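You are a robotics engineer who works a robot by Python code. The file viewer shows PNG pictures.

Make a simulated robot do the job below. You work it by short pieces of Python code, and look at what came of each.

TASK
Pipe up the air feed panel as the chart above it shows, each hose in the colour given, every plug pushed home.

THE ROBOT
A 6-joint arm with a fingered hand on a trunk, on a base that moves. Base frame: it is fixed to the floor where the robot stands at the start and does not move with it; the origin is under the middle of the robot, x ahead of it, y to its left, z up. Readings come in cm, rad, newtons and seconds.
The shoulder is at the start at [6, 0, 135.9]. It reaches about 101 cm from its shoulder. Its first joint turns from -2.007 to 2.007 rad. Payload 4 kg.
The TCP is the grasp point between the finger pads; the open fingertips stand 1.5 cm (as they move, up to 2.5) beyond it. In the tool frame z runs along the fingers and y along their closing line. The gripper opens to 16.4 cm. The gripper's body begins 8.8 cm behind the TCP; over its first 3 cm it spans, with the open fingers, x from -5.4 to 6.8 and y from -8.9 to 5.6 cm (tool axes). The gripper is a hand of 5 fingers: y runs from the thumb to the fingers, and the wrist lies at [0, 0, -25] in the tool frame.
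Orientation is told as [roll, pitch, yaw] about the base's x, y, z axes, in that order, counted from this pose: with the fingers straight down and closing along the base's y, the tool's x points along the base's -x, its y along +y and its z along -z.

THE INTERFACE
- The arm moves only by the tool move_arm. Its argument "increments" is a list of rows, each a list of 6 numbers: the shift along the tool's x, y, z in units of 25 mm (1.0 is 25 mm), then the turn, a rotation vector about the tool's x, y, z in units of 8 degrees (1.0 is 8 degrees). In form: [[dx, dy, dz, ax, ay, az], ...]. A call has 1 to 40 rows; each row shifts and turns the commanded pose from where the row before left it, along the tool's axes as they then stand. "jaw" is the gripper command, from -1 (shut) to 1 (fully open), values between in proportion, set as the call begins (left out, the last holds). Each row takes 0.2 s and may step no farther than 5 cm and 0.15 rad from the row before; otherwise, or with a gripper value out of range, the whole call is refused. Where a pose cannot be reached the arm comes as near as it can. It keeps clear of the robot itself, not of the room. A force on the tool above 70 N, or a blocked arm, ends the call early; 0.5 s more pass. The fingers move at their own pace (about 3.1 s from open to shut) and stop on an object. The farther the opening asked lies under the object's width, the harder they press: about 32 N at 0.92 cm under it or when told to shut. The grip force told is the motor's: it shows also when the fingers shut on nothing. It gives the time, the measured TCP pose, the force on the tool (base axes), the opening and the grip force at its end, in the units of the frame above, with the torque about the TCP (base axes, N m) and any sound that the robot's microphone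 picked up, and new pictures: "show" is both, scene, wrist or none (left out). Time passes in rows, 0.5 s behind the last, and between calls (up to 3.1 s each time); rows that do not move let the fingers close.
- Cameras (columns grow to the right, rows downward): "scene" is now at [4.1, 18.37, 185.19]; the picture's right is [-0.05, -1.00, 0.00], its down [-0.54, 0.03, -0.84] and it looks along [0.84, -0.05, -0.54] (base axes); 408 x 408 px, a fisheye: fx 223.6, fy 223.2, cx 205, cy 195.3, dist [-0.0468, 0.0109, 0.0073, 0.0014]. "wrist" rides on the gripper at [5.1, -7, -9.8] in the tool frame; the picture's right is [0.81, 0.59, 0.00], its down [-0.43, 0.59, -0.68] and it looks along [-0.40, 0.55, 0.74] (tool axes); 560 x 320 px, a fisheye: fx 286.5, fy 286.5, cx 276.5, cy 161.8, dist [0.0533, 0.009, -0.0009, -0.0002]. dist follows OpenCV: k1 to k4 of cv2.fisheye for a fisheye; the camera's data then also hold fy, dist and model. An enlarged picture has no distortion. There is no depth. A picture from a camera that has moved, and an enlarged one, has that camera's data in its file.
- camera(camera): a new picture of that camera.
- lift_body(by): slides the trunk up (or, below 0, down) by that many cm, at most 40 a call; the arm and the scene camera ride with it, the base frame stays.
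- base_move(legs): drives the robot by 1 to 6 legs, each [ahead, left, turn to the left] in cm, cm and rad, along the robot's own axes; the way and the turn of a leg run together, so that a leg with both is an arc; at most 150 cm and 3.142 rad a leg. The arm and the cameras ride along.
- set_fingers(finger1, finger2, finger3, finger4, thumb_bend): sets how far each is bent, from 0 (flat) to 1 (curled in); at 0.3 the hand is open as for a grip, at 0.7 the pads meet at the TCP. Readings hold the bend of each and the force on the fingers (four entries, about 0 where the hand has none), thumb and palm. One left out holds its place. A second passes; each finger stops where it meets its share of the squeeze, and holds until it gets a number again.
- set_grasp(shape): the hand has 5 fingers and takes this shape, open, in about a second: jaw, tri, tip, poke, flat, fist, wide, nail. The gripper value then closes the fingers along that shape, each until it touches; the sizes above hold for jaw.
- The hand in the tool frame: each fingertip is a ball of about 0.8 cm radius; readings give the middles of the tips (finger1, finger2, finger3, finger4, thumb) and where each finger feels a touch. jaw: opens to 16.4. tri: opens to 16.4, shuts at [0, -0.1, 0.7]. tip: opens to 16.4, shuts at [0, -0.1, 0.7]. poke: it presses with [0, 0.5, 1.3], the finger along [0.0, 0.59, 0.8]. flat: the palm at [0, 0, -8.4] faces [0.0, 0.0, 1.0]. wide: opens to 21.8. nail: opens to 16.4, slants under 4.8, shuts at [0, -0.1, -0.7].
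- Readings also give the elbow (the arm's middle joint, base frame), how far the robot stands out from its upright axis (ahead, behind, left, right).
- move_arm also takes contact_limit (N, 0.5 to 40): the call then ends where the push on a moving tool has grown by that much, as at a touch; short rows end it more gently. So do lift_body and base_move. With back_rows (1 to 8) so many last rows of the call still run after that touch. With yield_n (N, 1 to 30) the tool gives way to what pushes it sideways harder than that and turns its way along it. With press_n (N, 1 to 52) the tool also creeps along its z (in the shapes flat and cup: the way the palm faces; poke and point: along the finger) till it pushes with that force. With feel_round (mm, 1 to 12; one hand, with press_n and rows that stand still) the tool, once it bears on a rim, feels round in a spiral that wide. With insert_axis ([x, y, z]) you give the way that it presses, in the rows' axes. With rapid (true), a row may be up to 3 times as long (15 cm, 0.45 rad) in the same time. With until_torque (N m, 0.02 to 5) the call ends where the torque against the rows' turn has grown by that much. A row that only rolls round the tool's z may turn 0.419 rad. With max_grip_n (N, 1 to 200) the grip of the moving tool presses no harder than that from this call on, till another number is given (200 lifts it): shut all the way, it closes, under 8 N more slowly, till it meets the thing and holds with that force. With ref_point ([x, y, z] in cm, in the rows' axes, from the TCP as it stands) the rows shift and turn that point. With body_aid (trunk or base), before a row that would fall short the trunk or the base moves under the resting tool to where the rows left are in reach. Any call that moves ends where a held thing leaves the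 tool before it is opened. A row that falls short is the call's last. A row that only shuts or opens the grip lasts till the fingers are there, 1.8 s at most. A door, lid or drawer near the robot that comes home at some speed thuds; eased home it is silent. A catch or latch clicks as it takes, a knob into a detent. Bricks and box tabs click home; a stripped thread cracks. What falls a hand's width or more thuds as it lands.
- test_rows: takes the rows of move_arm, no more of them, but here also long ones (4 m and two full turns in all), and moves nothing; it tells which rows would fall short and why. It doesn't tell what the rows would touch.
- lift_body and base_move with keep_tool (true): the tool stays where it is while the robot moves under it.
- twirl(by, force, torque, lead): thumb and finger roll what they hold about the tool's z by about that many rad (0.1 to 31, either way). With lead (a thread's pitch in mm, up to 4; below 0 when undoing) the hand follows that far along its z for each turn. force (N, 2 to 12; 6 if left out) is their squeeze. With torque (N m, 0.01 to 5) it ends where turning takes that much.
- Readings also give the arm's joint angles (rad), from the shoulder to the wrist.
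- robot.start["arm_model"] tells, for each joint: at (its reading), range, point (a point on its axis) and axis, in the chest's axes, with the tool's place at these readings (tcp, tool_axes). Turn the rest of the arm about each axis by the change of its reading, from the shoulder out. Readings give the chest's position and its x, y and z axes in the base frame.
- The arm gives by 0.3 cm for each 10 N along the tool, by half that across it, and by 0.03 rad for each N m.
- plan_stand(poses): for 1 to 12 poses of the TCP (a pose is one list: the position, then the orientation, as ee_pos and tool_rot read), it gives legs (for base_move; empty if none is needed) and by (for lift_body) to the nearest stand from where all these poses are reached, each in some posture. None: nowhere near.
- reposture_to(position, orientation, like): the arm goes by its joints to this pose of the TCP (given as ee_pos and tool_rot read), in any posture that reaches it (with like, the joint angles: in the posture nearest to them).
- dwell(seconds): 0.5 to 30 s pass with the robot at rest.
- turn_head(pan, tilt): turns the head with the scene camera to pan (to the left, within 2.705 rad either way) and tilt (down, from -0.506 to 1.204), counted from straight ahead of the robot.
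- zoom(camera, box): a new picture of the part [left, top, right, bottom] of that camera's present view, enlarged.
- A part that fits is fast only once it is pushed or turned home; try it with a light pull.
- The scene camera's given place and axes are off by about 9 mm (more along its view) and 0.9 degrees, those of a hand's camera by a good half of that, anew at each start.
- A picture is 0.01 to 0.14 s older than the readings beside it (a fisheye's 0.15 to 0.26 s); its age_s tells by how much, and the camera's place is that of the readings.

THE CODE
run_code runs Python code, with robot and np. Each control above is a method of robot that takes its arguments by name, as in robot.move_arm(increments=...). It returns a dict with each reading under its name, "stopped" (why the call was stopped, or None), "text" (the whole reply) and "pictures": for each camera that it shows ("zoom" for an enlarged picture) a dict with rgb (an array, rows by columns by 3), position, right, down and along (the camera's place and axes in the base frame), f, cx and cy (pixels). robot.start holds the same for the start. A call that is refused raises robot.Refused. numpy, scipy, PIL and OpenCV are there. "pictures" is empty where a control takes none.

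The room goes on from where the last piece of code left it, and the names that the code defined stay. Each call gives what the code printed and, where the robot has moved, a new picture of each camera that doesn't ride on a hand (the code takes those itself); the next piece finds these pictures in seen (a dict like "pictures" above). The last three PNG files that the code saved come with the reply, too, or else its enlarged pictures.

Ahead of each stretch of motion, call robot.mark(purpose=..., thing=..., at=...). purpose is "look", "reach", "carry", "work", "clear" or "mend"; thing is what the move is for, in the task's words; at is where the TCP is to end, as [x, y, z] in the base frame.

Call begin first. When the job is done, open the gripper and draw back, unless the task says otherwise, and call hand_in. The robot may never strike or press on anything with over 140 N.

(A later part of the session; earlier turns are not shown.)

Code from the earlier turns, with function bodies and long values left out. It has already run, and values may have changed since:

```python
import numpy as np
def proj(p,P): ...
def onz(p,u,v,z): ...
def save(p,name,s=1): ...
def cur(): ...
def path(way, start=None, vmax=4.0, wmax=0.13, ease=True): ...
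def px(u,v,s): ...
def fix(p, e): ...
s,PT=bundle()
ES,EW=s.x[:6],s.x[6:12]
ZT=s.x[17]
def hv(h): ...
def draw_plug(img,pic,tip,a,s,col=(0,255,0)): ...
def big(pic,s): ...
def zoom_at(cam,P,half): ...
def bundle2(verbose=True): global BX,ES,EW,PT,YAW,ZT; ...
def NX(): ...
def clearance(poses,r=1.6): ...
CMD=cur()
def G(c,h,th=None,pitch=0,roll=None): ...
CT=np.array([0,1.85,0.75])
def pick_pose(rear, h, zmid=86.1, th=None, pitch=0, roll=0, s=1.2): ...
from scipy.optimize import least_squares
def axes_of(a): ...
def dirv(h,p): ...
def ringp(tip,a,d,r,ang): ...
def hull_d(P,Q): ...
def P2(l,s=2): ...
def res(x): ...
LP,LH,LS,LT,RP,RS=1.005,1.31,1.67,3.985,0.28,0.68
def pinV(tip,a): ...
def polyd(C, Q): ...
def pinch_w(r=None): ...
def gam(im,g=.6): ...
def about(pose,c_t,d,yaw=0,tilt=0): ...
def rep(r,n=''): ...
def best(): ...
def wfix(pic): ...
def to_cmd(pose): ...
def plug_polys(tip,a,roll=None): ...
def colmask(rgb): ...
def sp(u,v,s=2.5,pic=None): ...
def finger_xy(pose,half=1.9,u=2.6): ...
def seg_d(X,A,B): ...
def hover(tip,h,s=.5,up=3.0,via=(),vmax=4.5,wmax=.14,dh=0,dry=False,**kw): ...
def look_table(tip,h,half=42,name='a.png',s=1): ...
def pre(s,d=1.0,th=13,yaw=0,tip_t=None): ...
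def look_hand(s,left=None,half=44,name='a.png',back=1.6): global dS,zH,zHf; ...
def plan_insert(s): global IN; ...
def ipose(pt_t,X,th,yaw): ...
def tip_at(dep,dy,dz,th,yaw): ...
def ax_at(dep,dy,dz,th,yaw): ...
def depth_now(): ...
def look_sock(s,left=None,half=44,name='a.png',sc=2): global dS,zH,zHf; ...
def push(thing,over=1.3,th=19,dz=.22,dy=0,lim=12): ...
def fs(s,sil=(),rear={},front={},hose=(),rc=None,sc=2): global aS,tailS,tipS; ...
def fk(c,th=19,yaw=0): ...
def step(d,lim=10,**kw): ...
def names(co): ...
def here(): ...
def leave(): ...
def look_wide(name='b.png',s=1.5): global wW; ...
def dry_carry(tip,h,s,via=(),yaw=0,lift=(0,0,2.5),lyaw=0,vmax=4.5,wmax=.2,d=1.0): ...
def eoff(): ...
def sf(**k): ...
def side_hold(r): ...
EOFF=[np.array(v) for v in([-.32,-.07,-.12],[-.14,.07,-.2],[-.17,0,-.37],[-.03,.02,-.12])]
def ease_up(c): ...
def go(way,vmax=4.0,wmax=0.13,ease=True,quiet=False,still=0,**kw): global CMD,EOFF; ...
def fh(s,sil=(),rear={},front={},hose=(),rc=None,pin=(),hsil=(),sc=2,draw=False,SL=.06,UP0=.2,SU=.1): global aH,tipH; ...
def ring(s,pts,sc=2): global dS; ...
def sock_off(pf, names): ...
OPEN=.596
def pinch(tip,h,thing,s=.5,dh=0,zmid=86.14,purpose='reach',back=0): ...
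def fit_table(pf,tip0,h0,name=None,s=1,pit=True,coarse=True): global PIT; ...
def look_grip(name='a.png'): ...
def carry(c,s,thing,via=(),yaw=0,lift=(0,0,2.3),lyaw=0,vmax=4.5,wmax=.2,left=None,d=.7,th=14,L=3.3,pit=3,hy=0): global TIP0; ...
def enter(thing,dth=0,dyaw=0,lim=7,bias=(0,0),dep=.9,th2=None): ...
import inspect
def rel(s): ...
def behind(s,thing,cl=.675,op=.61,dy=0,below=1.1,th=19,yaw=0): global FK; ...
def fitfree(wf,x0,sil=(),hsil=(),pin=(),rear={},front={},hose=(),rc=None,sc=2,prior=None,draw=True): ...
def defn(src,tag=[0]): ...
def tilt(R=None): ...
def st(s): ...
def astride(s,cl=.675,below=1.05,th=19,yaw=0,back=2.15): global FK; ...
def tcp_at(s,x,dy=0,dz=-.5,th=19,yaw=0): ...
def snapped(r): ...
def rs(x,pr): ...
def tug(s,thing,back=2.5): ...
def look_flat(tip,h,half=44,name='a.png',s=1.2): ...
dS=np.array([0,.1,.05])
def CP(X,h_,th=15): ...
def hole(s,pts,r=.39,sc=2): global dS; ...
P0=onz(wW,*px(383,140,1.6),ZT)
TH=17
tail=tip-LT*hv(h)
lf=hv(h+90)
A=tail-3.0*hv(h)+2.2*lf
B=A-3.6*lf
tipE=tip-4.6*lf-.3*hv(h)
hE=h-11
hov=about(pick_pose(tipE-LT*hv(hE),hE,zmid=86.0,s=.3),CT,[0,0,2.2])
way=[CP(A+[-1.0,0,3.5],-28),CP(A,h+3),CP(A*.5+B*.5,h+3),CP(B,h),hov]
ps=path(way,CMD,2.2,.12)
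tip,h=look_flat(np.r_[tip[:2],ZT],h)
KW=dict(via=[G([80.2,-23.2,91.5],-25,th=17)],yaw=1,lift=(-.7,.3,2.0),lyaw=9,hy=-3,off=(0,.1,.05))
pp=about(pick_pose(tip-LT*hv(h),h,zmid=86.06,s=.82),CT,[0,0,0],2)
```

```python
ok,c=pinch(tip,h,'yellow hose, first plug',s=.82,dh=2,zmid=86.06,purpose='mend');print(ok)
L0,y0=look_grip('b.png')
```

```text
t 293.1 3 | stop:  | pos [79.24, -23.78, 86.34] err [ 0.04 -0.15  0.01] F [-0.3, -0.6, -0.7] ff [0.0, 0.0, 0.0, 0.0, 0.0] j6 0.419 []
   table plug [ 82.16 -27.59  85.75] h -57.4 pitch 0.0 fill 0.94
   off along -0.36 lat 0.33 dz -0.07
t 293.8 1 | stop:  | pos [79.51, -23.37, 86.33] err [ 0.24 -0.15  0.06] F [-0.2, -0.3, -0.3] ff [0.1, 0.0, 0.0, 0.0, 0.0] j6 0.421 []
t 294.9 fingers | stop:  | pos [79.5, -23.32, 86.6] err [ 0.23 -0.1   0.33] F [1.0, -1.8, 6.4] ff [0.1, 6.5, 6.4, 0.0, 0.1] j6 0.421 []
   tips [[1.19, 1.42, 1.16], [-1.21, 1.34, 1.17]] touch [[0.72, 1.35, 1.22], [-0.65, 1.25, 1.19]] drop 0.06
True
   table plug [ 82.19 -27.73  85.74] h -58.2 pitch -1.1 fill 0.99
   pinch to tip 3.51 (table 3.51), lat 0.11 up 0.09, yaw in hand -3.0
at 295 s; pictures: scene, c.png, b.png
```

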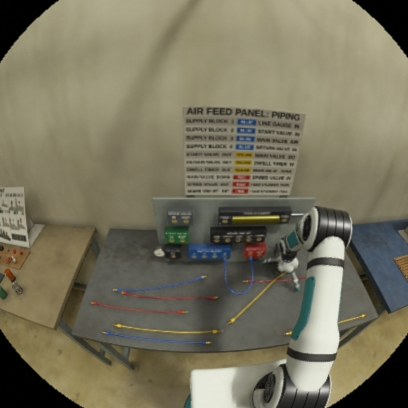

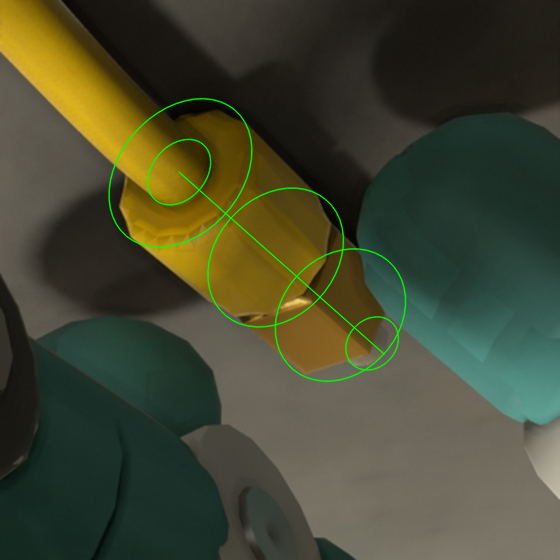

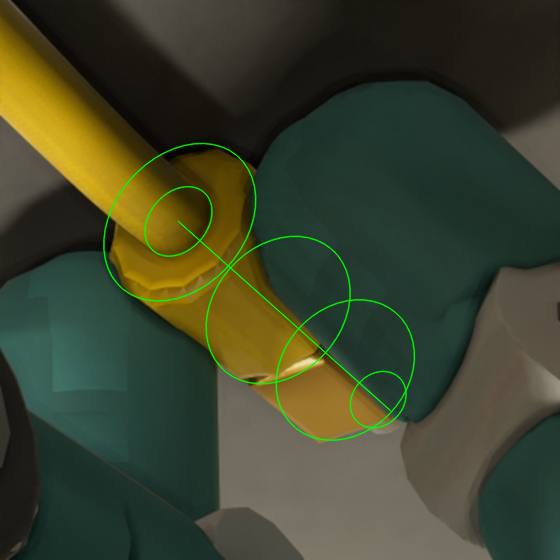

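```python
r=carry(c,'DTin','yellow hose plug to DWELL TIMER IN',L=3.45,th=13.5,**KW)
```

```text
t 297.0 9 | stop:  | pos [80.27, -20.5, 94.82] err [ 0.18  0.07 -0.01] F [0.3, -0.1, -0.5] ff [0.1, 5.6, 5.8, 0.0, 0.0] j6 0.534 []
   tips [[1.14, 1.26, 1.12], [-1.2, 1.11, 1.1]] touch [[0.64, 1.18, 1.31], [-0.61, 1.06, 1.22]] drop 0.17
   ring off [ 0.035 -0.022] pts 33 / 33
at 297 s; pictures: scene, a.png
```

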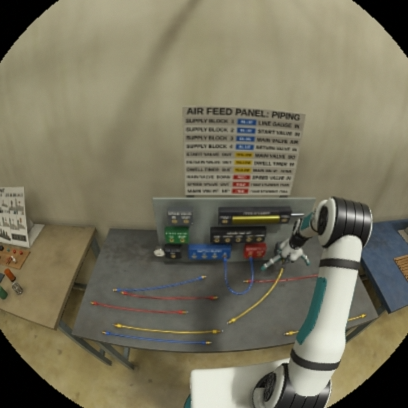

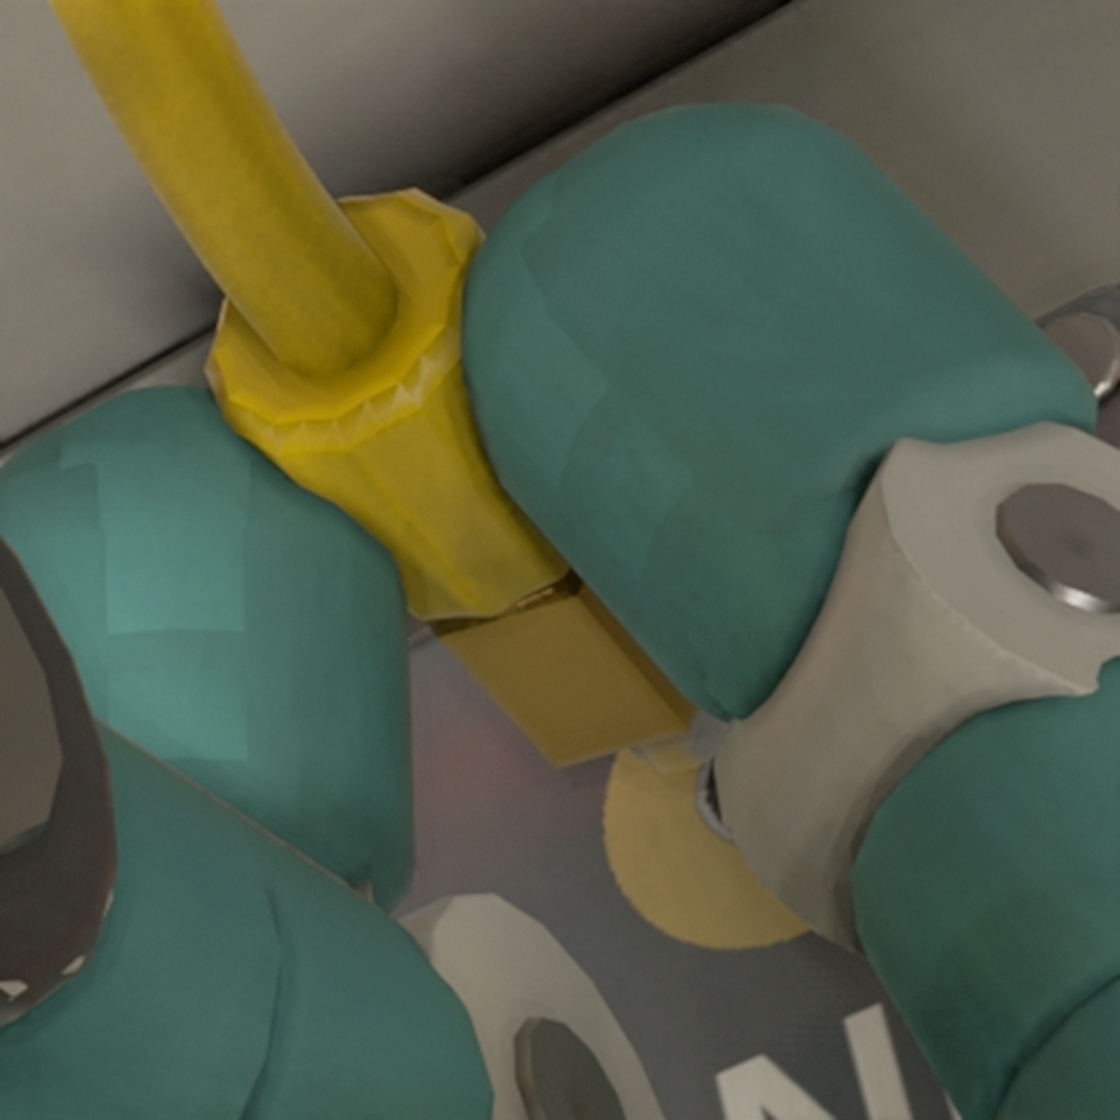

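```python
b=fh('DTin',sil=[(205,370),(222,305),(340,199),(415,188),(468,212),(484,233),(222,412)],rear={1:(440,637),0:(581,597)},front={1:(559,767),0:(686,730)},pin=[(636,757),(665,772),(695,768)],hose=[(132,0),(215,145),(305,275)],rc=(333,305),draw=True)
plan_insert('DTin');print({k:np.round(v,2) for k,v in IN.items() if k in('L','yaw','th','hd','E')})
```

```text
tip-socket [-0.57 -0.1  -0.01] head -6.3 pitch -0.1 roll 1.17 sd [0.07 0.04 0.05 0.51 0.69] rms 0.37 max 0.9 pinch 3.26 lat 0.01 up 0.31 (0.27)
{'E': array([ 0.18,  0.07, -0.01]), 'L': np.float64(3.26), 'yaw': np.float64(1.03), 'th': np.float64(13.41), 'hd': np.float64(-6.3)}
at 297 s; pictures: b.png
```

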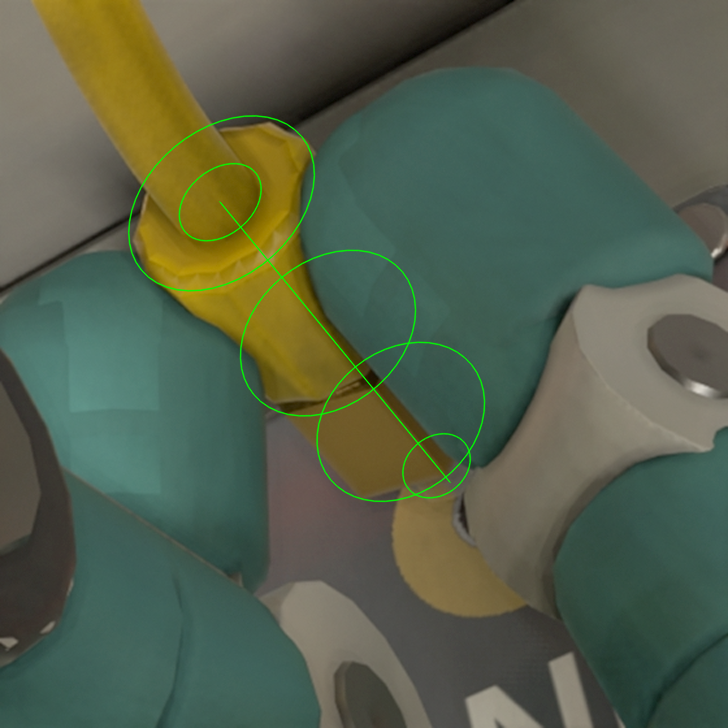

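```python
src=inspect.getsource(enter)
src=src.replace("[tip_at(.24,-.05+by,-.08+bz,th,yw),ax_at(.7,0,0,th,yw)]","[tip_at(.2,-.03+by,-.06+bz,th,yw),tip_at(.5,by+.3*hd,-.03+bz+.3*pit,th,yw),about(ax_at(.85,0,0,th,yw),pinch_t(),[0,0,0],0,-max(th2-th,0)/2)]")
defn(src)
r=enter('yellow hose plug into DWELL TIMER IN',bias=(.06,0),th2=17.5,dep=1.1,back=.9)
look_sock('DTin',None)
```

```text
t 299.6 12 | stop:  | pos [80.96, -20.87, 94.85] err [ 0.19 -0.03  0.07] F [1.4, -0.3, -1.9] ff [0.0, 5.4, 5.1, 0.0, 0.1] j6 0.454 []
   eps -0.00 Fx before 0.3 mean [2.09, 0.02, -0.79]
   tips [[1.07, 1.18, 1.13], [-1.17, 1.25, 1.06]] touch [[0.65, 1.17, 1.34], [-0.76, 1.1, 1.24]] bend [0.64, 0.64] rel [-3.03 -0.06  0.46] tcp -4.52 th 17.4
   ring off [-0.027 -0.127] pts 23 / 25
at 300 s; pictures: scene, a.png
```

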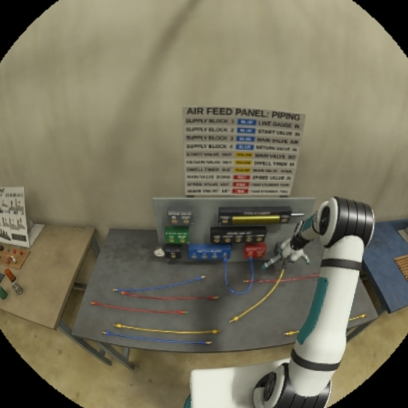

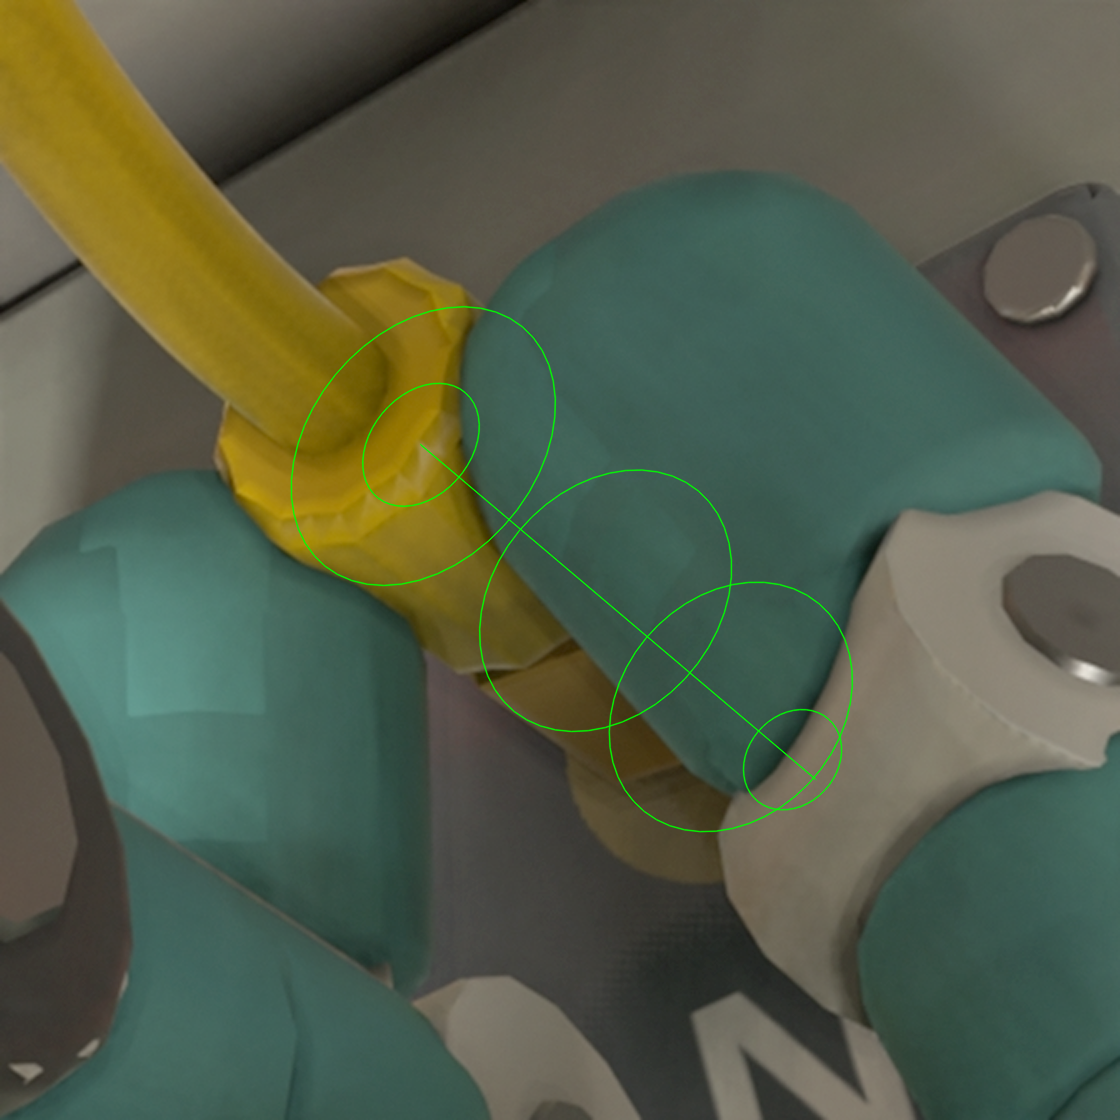

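```python
defn('''
def behind(s,thing,th=19,cl=.71,dy=0,dz=0,xb=-6.2):
    global E0
    E0=.6*(cur()[0]-CMD[0])+.4*eoff()-dS*.6
    dist=-(CMD[0]+E0-PT[s])@NX();op=float(np.clip(.596+(4.35-dist)/14,.6,.635))
    py=(pinch_w()-cur()[0]+CMD[0]+E0-PT[s]);yy=py[1]+.025*py[0]
    fin=tcp_at(s,xb,yy*1.3+dy,-.75+dz+np.clip(py[2]-.4,-.4,.1),th)
    robot.mark(purpose='work',thing=thing,at=[float(x) for x in tcp_at(s,-3.4)[0]])
    r=sf(finger2=op,finger3=op);d=fin[0]-CMD[0];print('   open %.3f'%op,'move',np.round(d,2),'pinch was',np.round(py,2))
    r=go([(CMD[0]+d*[.7,.7,0]+[0,0,.0],fin[1]),fin],vmax=1.5,ease=False)
    if r['stopped']: return False
    r=sf(finger2=cl,finger3=cl);st(s);return r['wrist_force'][0]>.8
def home(s,thing,x=-3.3,dy=0,dz=-.6,lim=17,th=19):
    r=go([tcp_at(s,-5.2,dy,dz,th),tcp_at(s,x,dy,dz+.05,th)],vmax=.45,ease=False,contact_limit=lim);st(s);return snapped(r)
''')
T_='yellow hose plug home into DWELL TIMER IN'
ok=behind('DTin',T_)
look_sock('DTin',None,half=50,sc=1.4,name='b.png')
if ok: ok=home('DTin',T_);look_sock('DTin',None,half=50,sc=1.4)
```

```text
t 300.9 fingers | stop:  | pos [80.84, -20.95, 94.72] err [ 0.07 -0.11 -0.06] F [0.3, -0.2, -0.1] ff [0.1, 0.0, 0.0, 0.1, 0.0] j6 0.454 []
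   open 0.600 move [-1.68 -0.01 -1.83] pinch was [-3.03 -0.03  0.47]
t 301.9 3 | stop:  | pos [79.25, -20.82, 92.92] err [ 0.16  0.03 -0.03] F [0.7, 0.1, 0.1] ff [0.1, 0.0, 0.1, 0.1, 0.0] j6 0.356 []
t 303.0 fingers | stop:  | pos [79.21, -20.8, 92.87] err [ 0.12  0.05 -0.08] F [0.0, 0.6, -0.2] ff [0.0, 0.0, 0.0, 0.0, 0.0] j6 0.354 []
   tips [[0.97, 0.68, 0.8], [-0.86, 0.73, 0.75]] touch [0, 0] bend [0.68, 0.68] rel [-5.35  0.17 -1.24] tcp -6.27 th 19.0
   ring off [-0.125 -0.179] pts 32 / 33
at 303 s; pictures: scene, b.png
```

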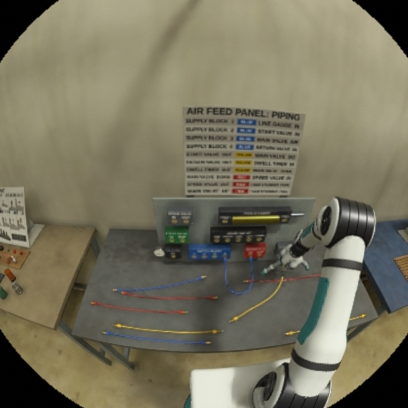

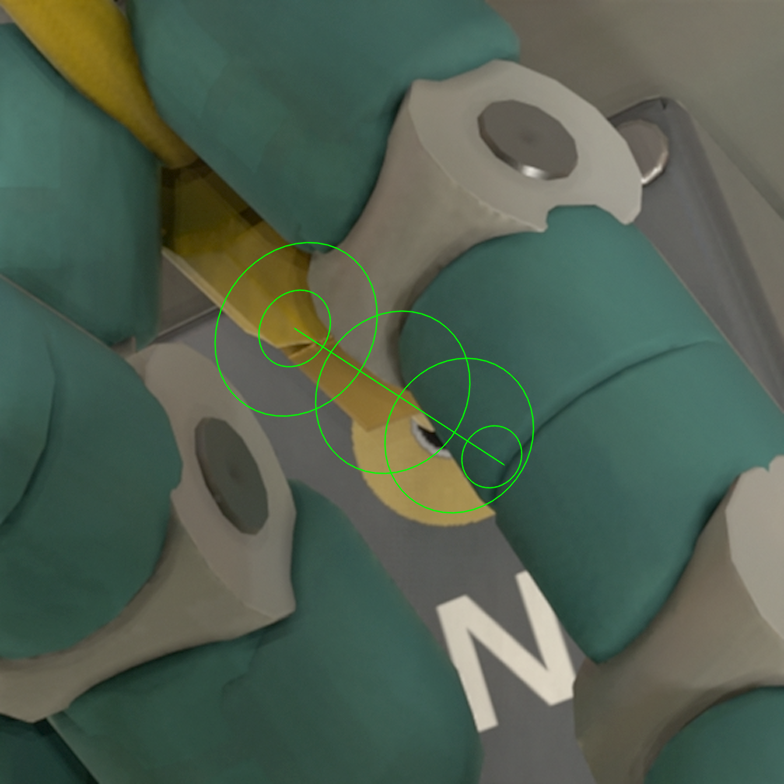

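```python
zH=zoom_at('wrist',PT['DTin']-2.3*NX()+[0,0,-.6],46);zHf=fix(zH,EW);save(gam(big(zH,2),.6),'a.png')
```

```text
at 303 s; pictures: a.png
```

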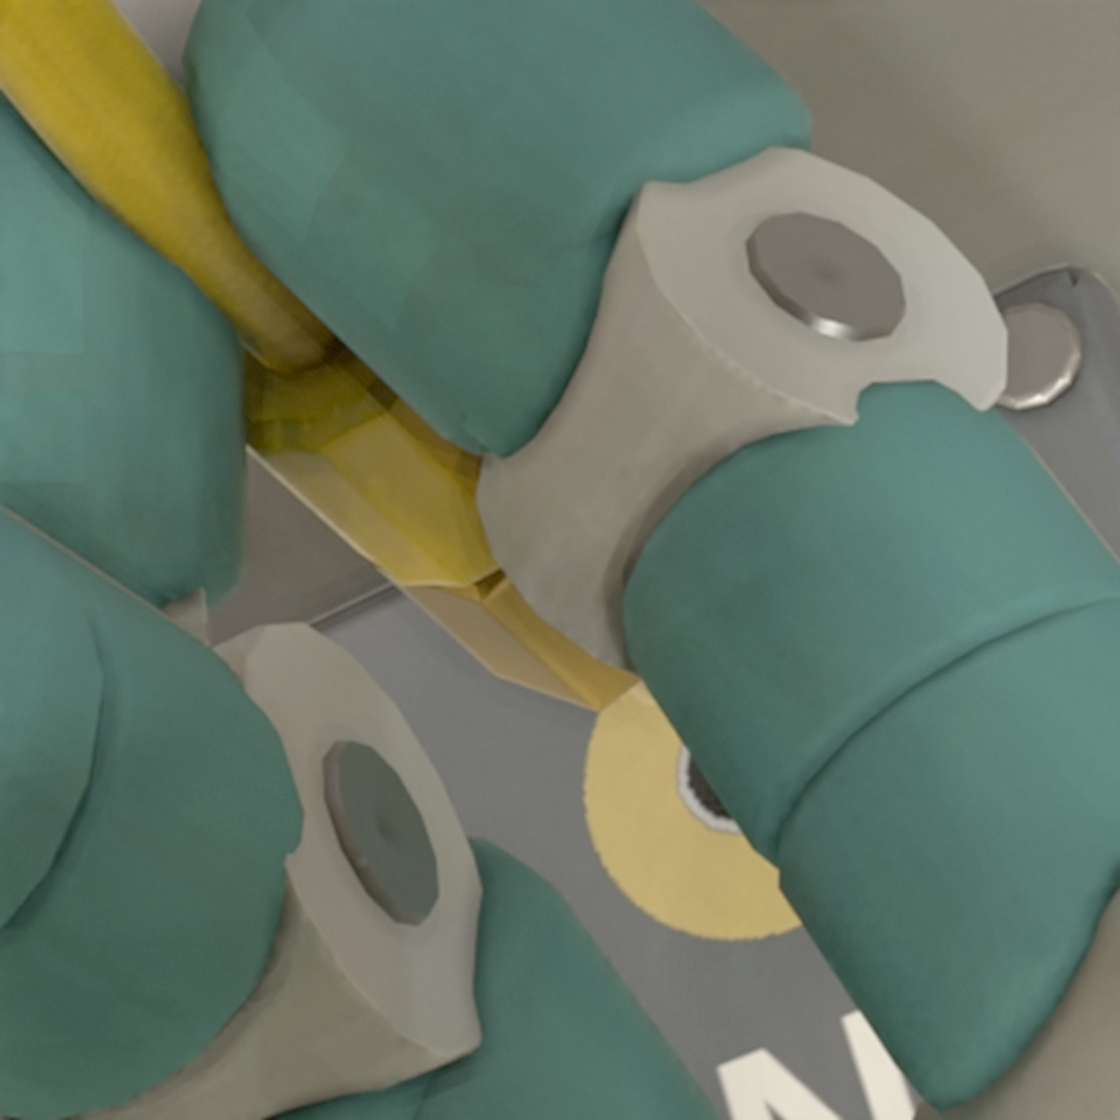

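```python
ring('DTin',[(585,790),(598,715),(640,684),(600,860),(650,915),(730,939),(798,922)]);S=PT['DTin']+dS
p,R=cur();mid=pinch_w()
A_=dict(sil=[(247,447),(310,510),(385,575)],rear={1:(484,602)},front={1:(598,710),2:(497,677)},hose=[(60,60),(170,205),(268,328)],rc=(298,345))
t_,a_,b=fitfree(zHf,np.r_[S-.4*NX(),0,12],prior=lambda t,a:[((mid-t)@axes_of(a)[0])/.06],**A_)
l_,u_=axes_of(a_);e=mid-t_;print('tip-S',t_-S,'tail',t_-LT*a_-S,'tips mid',mid-S,'L %.2f up %.2f'%(-e@a_,e@u_))
```

```text
ring [-0.1  -0.12] max 9.4
tip [ 85.16 -20.98  93.19] head 0.9 pitch 11.1 roll 0.77 curv [ 0.04 -0.01] sd [0.34 0.16 0.19 1.43 2.09] rms 2.02 max 5.7
tip-S [-0.319  0.028 -0.423] tail [-4.229  0.064 -1.189] tips mid [-5.348  0.236 -1.243] L 5.09 up 0.16
at 303 s; pictures: b.png
```

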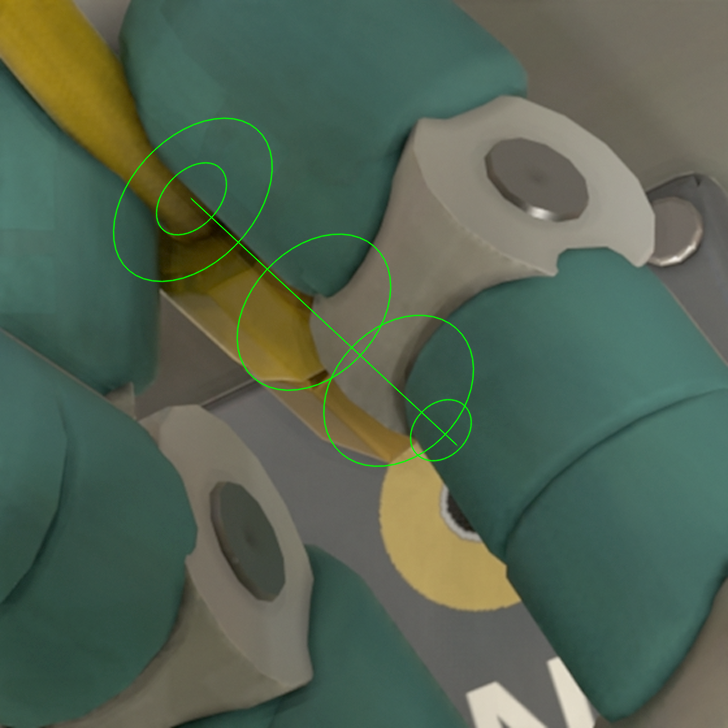

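```python
ring('DTin',[(585,790),(598,715),(600,860),(650,915),(730,939),(798,922)]);S=PT['DTin']+dS
def fit_rim(zf,x0,rim=(),fr=(),sil=(),rear={},front={},pin=(),prior=None,sc=2):
    Q=lambda l:P2(l,sc) if len(l) else ()
    rim,fr,sil,pin=Q(rim),Q(fr),Q(sil),Q(pin);A48=np.linspace(0,2*np.pi,49);pxcm=zf['f']/14
    def rs(x):
        tip=x[:3];a=dirv(x[3],x[4]);out=[]
        if len(rim): out.append(polyd(proj(zf,ringp(tip,a,LT-.1,.68,A48)),rim)/pxcm/.025)
        if len(fr): out.append(polyd(proj(zf,ringp(tip,a,LP+LH+.1,.68,A48)),fr)/pxcm/.025)
        if len(sil): out.append(hull_d(proj(zf,plug_polys(tip,a,x[5])[0]),sil)/pxcm/.02)
        if len(pin): out.append(hull_d(proj(zf,pinV(tip,a)),pin)/pxcm/.025)
        for d,C in((LP+LH,rear),(LP,front)):
            for k,uv in C.items(): out.append((proj(zf,ringp(tip,a,d,RS,x[5]+k*np.pi/3))[0]-P2(uv,sc))/pxcm/.025)
        if prior: out.append(prior(tip,a))
        return np.concatenate([np.ravel(o) for o in out])
    b=min([least_squares(rs,np.r_[x0,ro],loss='soft_l1') for ro in(.5,.9,1.3)],key=lambda o:o.cost);x=b.x;t_=x[:3];a_=dirv(x[3],x[4])
    print('tip-S',np.round(t_-S,2),'head %.1f pitch %.1f'%(x[3]-np.degrees(YAW),x[4]),'tail',np.round(t_-LT*a_-S,2),'rms %.2f'%np.sqrt(np.mean(b.fun**2)),np.round(np.sqrt(np.diag(np.linalg.inv(b.jac.T@b.jac)))[:5],2))
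    im=gam(big(zf,1.3),.6);draw_plug(im,zf,t_,a_,1.3);save(im,'b.png');return t_,a_
A_=dict(rim=[(250,447),(322,450),(385,412)],fr=[(402,585),(470,586),(500,570)],sil=[(262,462),(310,510),(375,566)],rear={1:(484,602)},front={1:(598,710),2:(497,677)})
t_,a_=fit_rim(zHf,np.r_[S-.4*NX(),0,12],**A_)
t_,a_=fit_rim(zHf,np.r_[S-.4*NX(),0,12],prior=lambda t,a:[((mid-t)@axes_of(a)[0])/.08],**A_)
e=mid-t_;print('L %.2f up %.2f'%(-e@a_,e@axes_of(a_)[1]))
```

```text
ring [-0.11 -0.16] max 0.8
tip-S [ 0.26 -0.31 -0.78] head -1.8 pitch 9.1 tail [-3.67 -0.08 -1.41] rms 0.42 [0.72 0.29 0.33 1.18 1.81]
tip-S [-0.25 -0.11 -0.54] head -2.4 pitch 8.0 tail [-4.18  0.16 -1.1 ] rms 0.46 [0.21 0.1  0.11 0.8  0.82]
L 5.16 up 0.05
at 303 s; pictures: b.png
```

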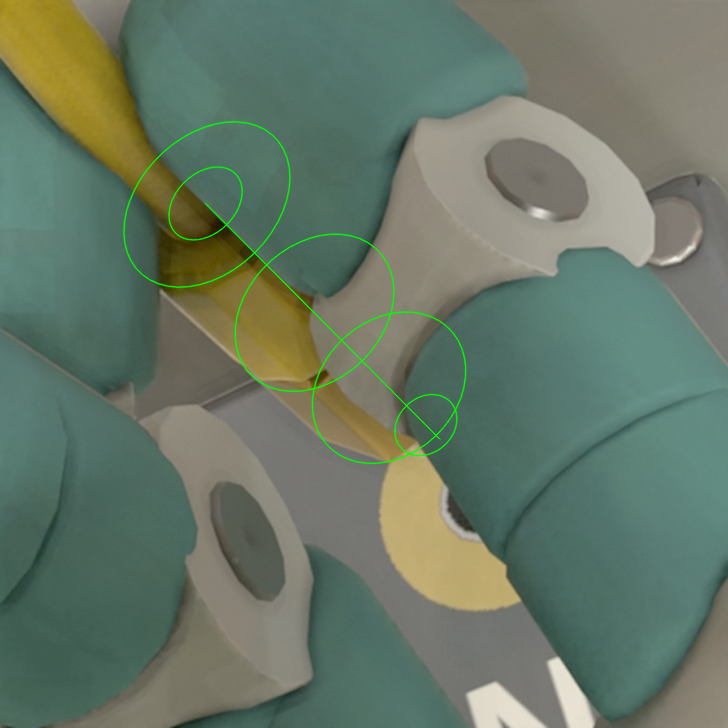

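```python
robot.mark(purpose='mend',thing='yellow hose plug into DWELL TIMER IN',at=[float(x) for x in CMD[0]+[-.15,.22,.75]])
r=go([(CMD[0]+[-.15,.22,.75],CMD[1])],vmax=.5,ease=False,still=1);st('DTin')
zH=zoom_at('wrist',PT['DTin']-2.3*NX(),46);zHf=fix(zH,EW);save(gam(big(zH,2),.6),'a.png')
```

```text
t 303.8 3 | stop:  | pos [79.03, -20.68, 93.51] err [ 0.09 -0.05 -0.19] F [-1.0, -0.3, 0.1] ff [0.1, 0.1, 0.0, 0.0, 0.0] j6 0.361 []
   tips [[0.97, 0.68, 0.8], [-0.81, 0.62, 0.66]] touch [0, 0] bend [0.68, 0.69] rel [-5.59  0.4  -0.55] tcp -6.45 th 19.1
at 304 s; pictures: scene, a.png
```

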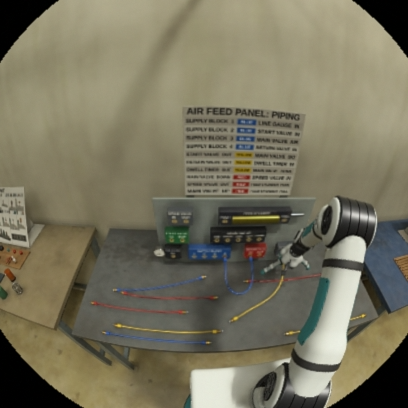

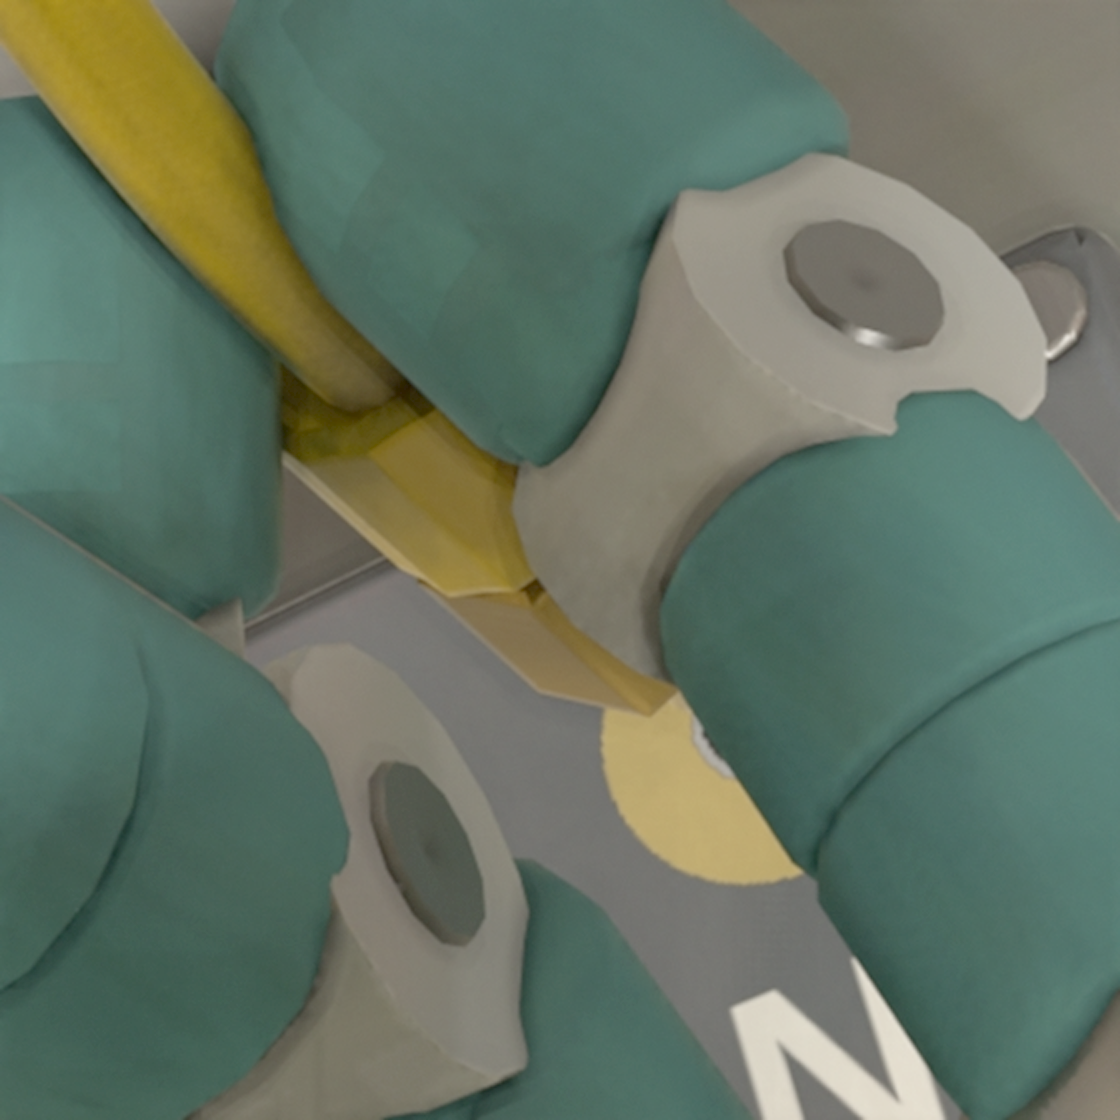

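```python
ring('DTin',[(602,745),(605,712),(625,815),(675,865),(745,884),(800,876)]);S=PT['DTin']+dS;mid=pinch_w()
A_=dict(rim=[(285,455),(365,456),(425,418)],fr=[(450,596),(520,592),(540,579)],sil=[(295,468),(350,520),(412,573)],rear={1:(528,607)},front={1:(650,716),2:(542,692)})
t_,a_=fit_rim(zHf,np.r_[S-.4*NX(),0,8],**A_)
t_,a_=fit_rim(zHf,np.r_[S-.4*NX(),0,8],prior=lambda t,a:[((mid-t)@axes_of(a)[0])/.08],**A_)
e=mid-t_;print('L %.2f up %.2f'%(-e@a_,e@axes_of(a_)[1]));ry=t_-zHf['position'];print(ry/ry[0])
```

```text
ring [0.05 0.21] max 1.3
tip-S [ 0.14 -0.21 -0.33] head -1.3 pitch 9.3 tail [-3.79 -0.02 -0.97] rms 0.38 [0.72 0.29 0.33 1.25 1.88]
tip-S [-0.2  -0.07 -0.17] head -1.8 pitch 8.4 tail [-4.14  0.15 -0.76] rms 0.39 [0.2  0.1  0.1  0.79 0.82]
L 5.45 up 0.07
[ 1.    -0.361 -0.488]
at 304 s; pictures: b.png
```

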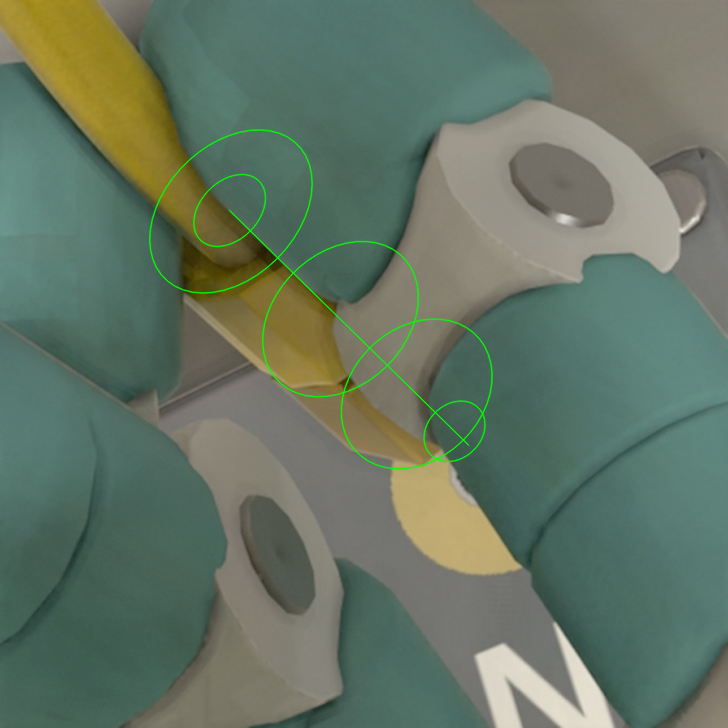

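```python
r=go([(CMD[0]+[0,.17,.36],CMD[1])],vmax=.5,ease=False,still=1);st('DTin')
zH=zoom_at('wrist',PT['DTin']-2.3*NX(),46);zHf=fix(zH,EW);save(gam(big(zH,2),.6),'a.png')
```

```text
t 304.3 2 | stop:  | pos [79.08, -20.54, 94.01] err [ 0.14 -0.08 -0.05] F [-0.6, -0.9, 0.5] ff [0.0, 0.0, 0.1, 0.0, 0.0] j6 0.367 []
   tips [[0.97, 0.68, 0.8], [-0.81, 0.62, 0.66]] touch [0, 0] bend [0.68, 0.69] rel [-5.54  0.38 -0.41] tcp -6.40 th 19.1
at 304 s; pictures: scene, a.png
```

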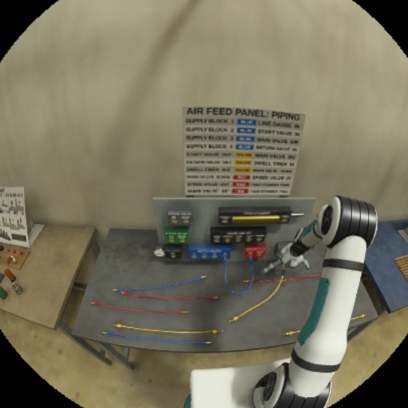

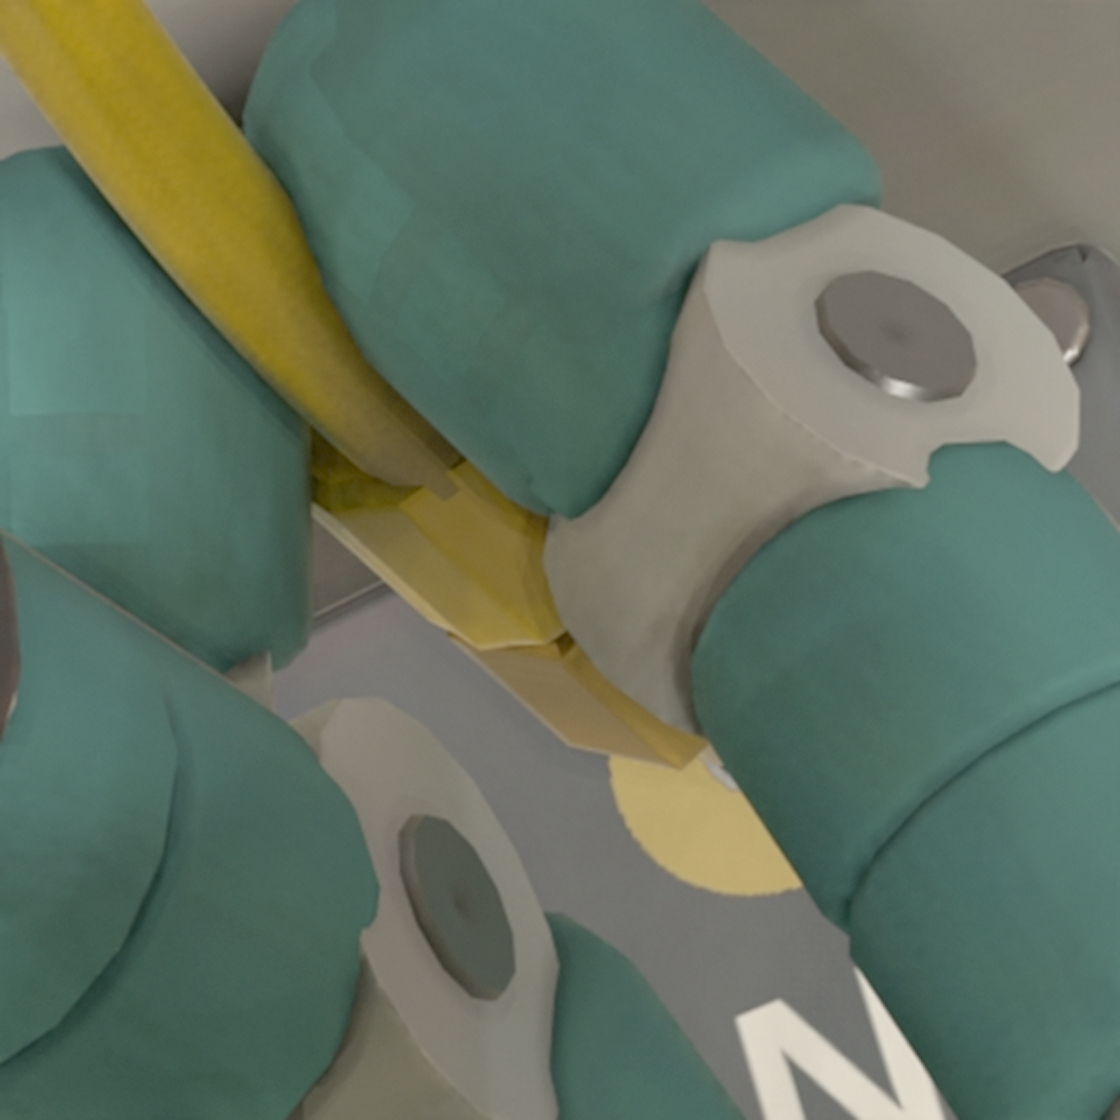

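```python
ring('DTin',[(609,760),(622,815),(660,865),(705,888),(750,895),(800,887)]);S=PT['DTin']+dS;mid=pinch_w()
A_=dict(rim=[(315,505),(397,507)],fr=[(478,648),(548,644),(568,632)],sil=[(325,519),(380,571),(443,625)],rear={1:(557,660)},front={1:(681,769),2:(571,745)})
t_,a_=fit_rim(zHf,np.r_[S-.4*NX(),0,8],prior=lambda t,a:[((mid-t)@axes_of(a)[0])/.08],**A_)
e=mid-t_;print('L %.2f up %.2f'%(-e@a_,e@axes_of(a_)[1]));ry=t_-zHf['position'];ry/=ry[0];print('on face',t_-S-ry*(t_-S)[0])
```

```text
ring [0.05 0.26] max 0.9
tip-S [-0.33  0.05  0.17] head -2.1 pitch 8.2 tail [-4.26  0.29 -0.4 ] rms 0.48 [0.21 0.11 0.11 0.91 0.94]
L 5.27 up 0.12
on face [ 0.    -0.07   0.013]
at 304 s; pictures: b.png
```

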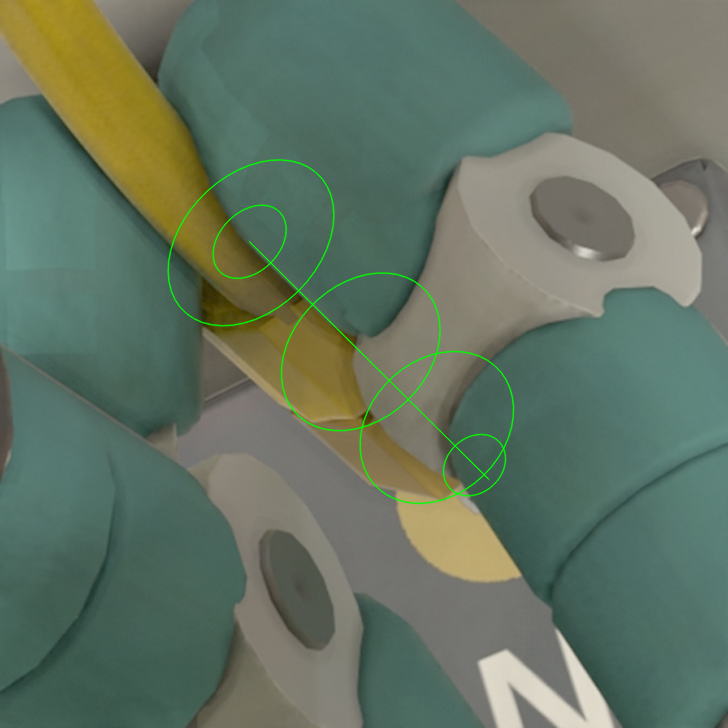

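```python
p0,R_=CMD
r=go([(p0+[.55,-.12,-.25],R_),(p0+[1.0,-.18,-.1],R_)],vmax=.3,ease=False,still=1,contact_limit=4);st('DTin')
zH=zoom_at('wrist',PT['DTin']-2.3*NX(),46);zHf=fix(zH,EW);save(gam(big(zH,2),.6),'a.png')
```

```text
t 305.5 5 | stop:  | pos [79.99, -20.66, 93.87] err [ 0.05 -0.02 -0.09] F [-1.9, -0.1, -1.1] ff [0.0, 0.1, 0.0, 0.0, 0.0] j6 0.382 []
   tips [[1.0, 0.47, 0.68], [-0.75, 0.39, 0.68]] touch [0, 0] bend [0.69, 0.7] rel [-4.86  0.31 -0.63] tcp -5.49 th 19.1
at 306 s; pictures: scene, a.png
```

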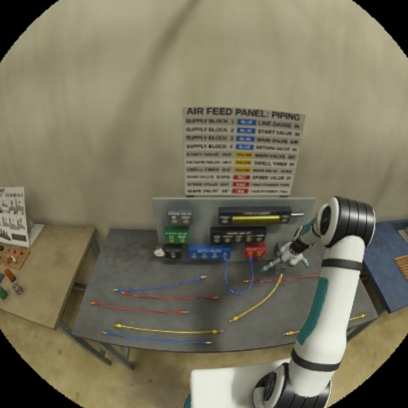

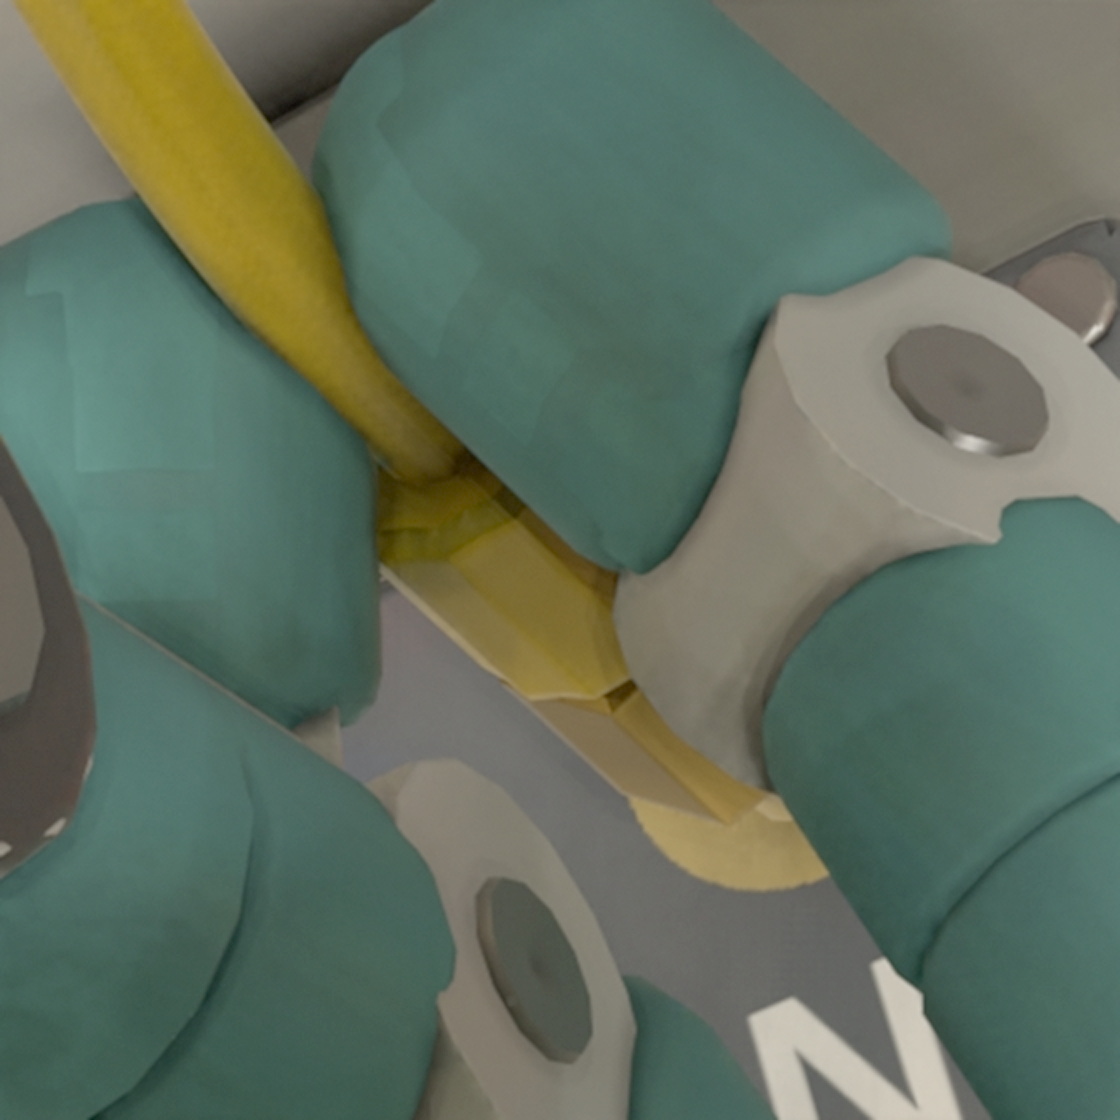

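```python
ring('DTin',[(629,798),(655,845),(700,878),(760,890),(825,878)]);S=PT['DTin']+dS;mid=pinch_w()
A_=dict(rim=[(383,563),(450,563),(515,520)],fr=[(535,699),(598,698),(630,680)],sil=[(395,581),(450,633),(503,680)],rear={1:(611,714)},front={1:(728,824),2:(628,797)})
t_,a_=fit_rim(zHf,np.r_[S,0,8],prior=lambda t,a:[((mid-t)@axes_of(a)[0])/.08],**A_)
e=mid-t_;print('L %.2f up %.2f'%(-e@a_,e@axes_of(a_)[1]));ry=t_-zHf['position'];ry/=ry[0];print('on face',t_-S-ry*(t_-S)[0])
```

```text
ring [0.07 0.11] max 0.6
tip-S [ 0.47 -0.13  0.22] head -2.6 pitch 7.7 tail [-3.47  0.15 -0.31] rms 0.63 [0.23 0.12 0.12 0.89 0.94]
L 5.38 up 0.02
on face [0.    0.043 0.449]
at 306 s; pictures: b.png
```

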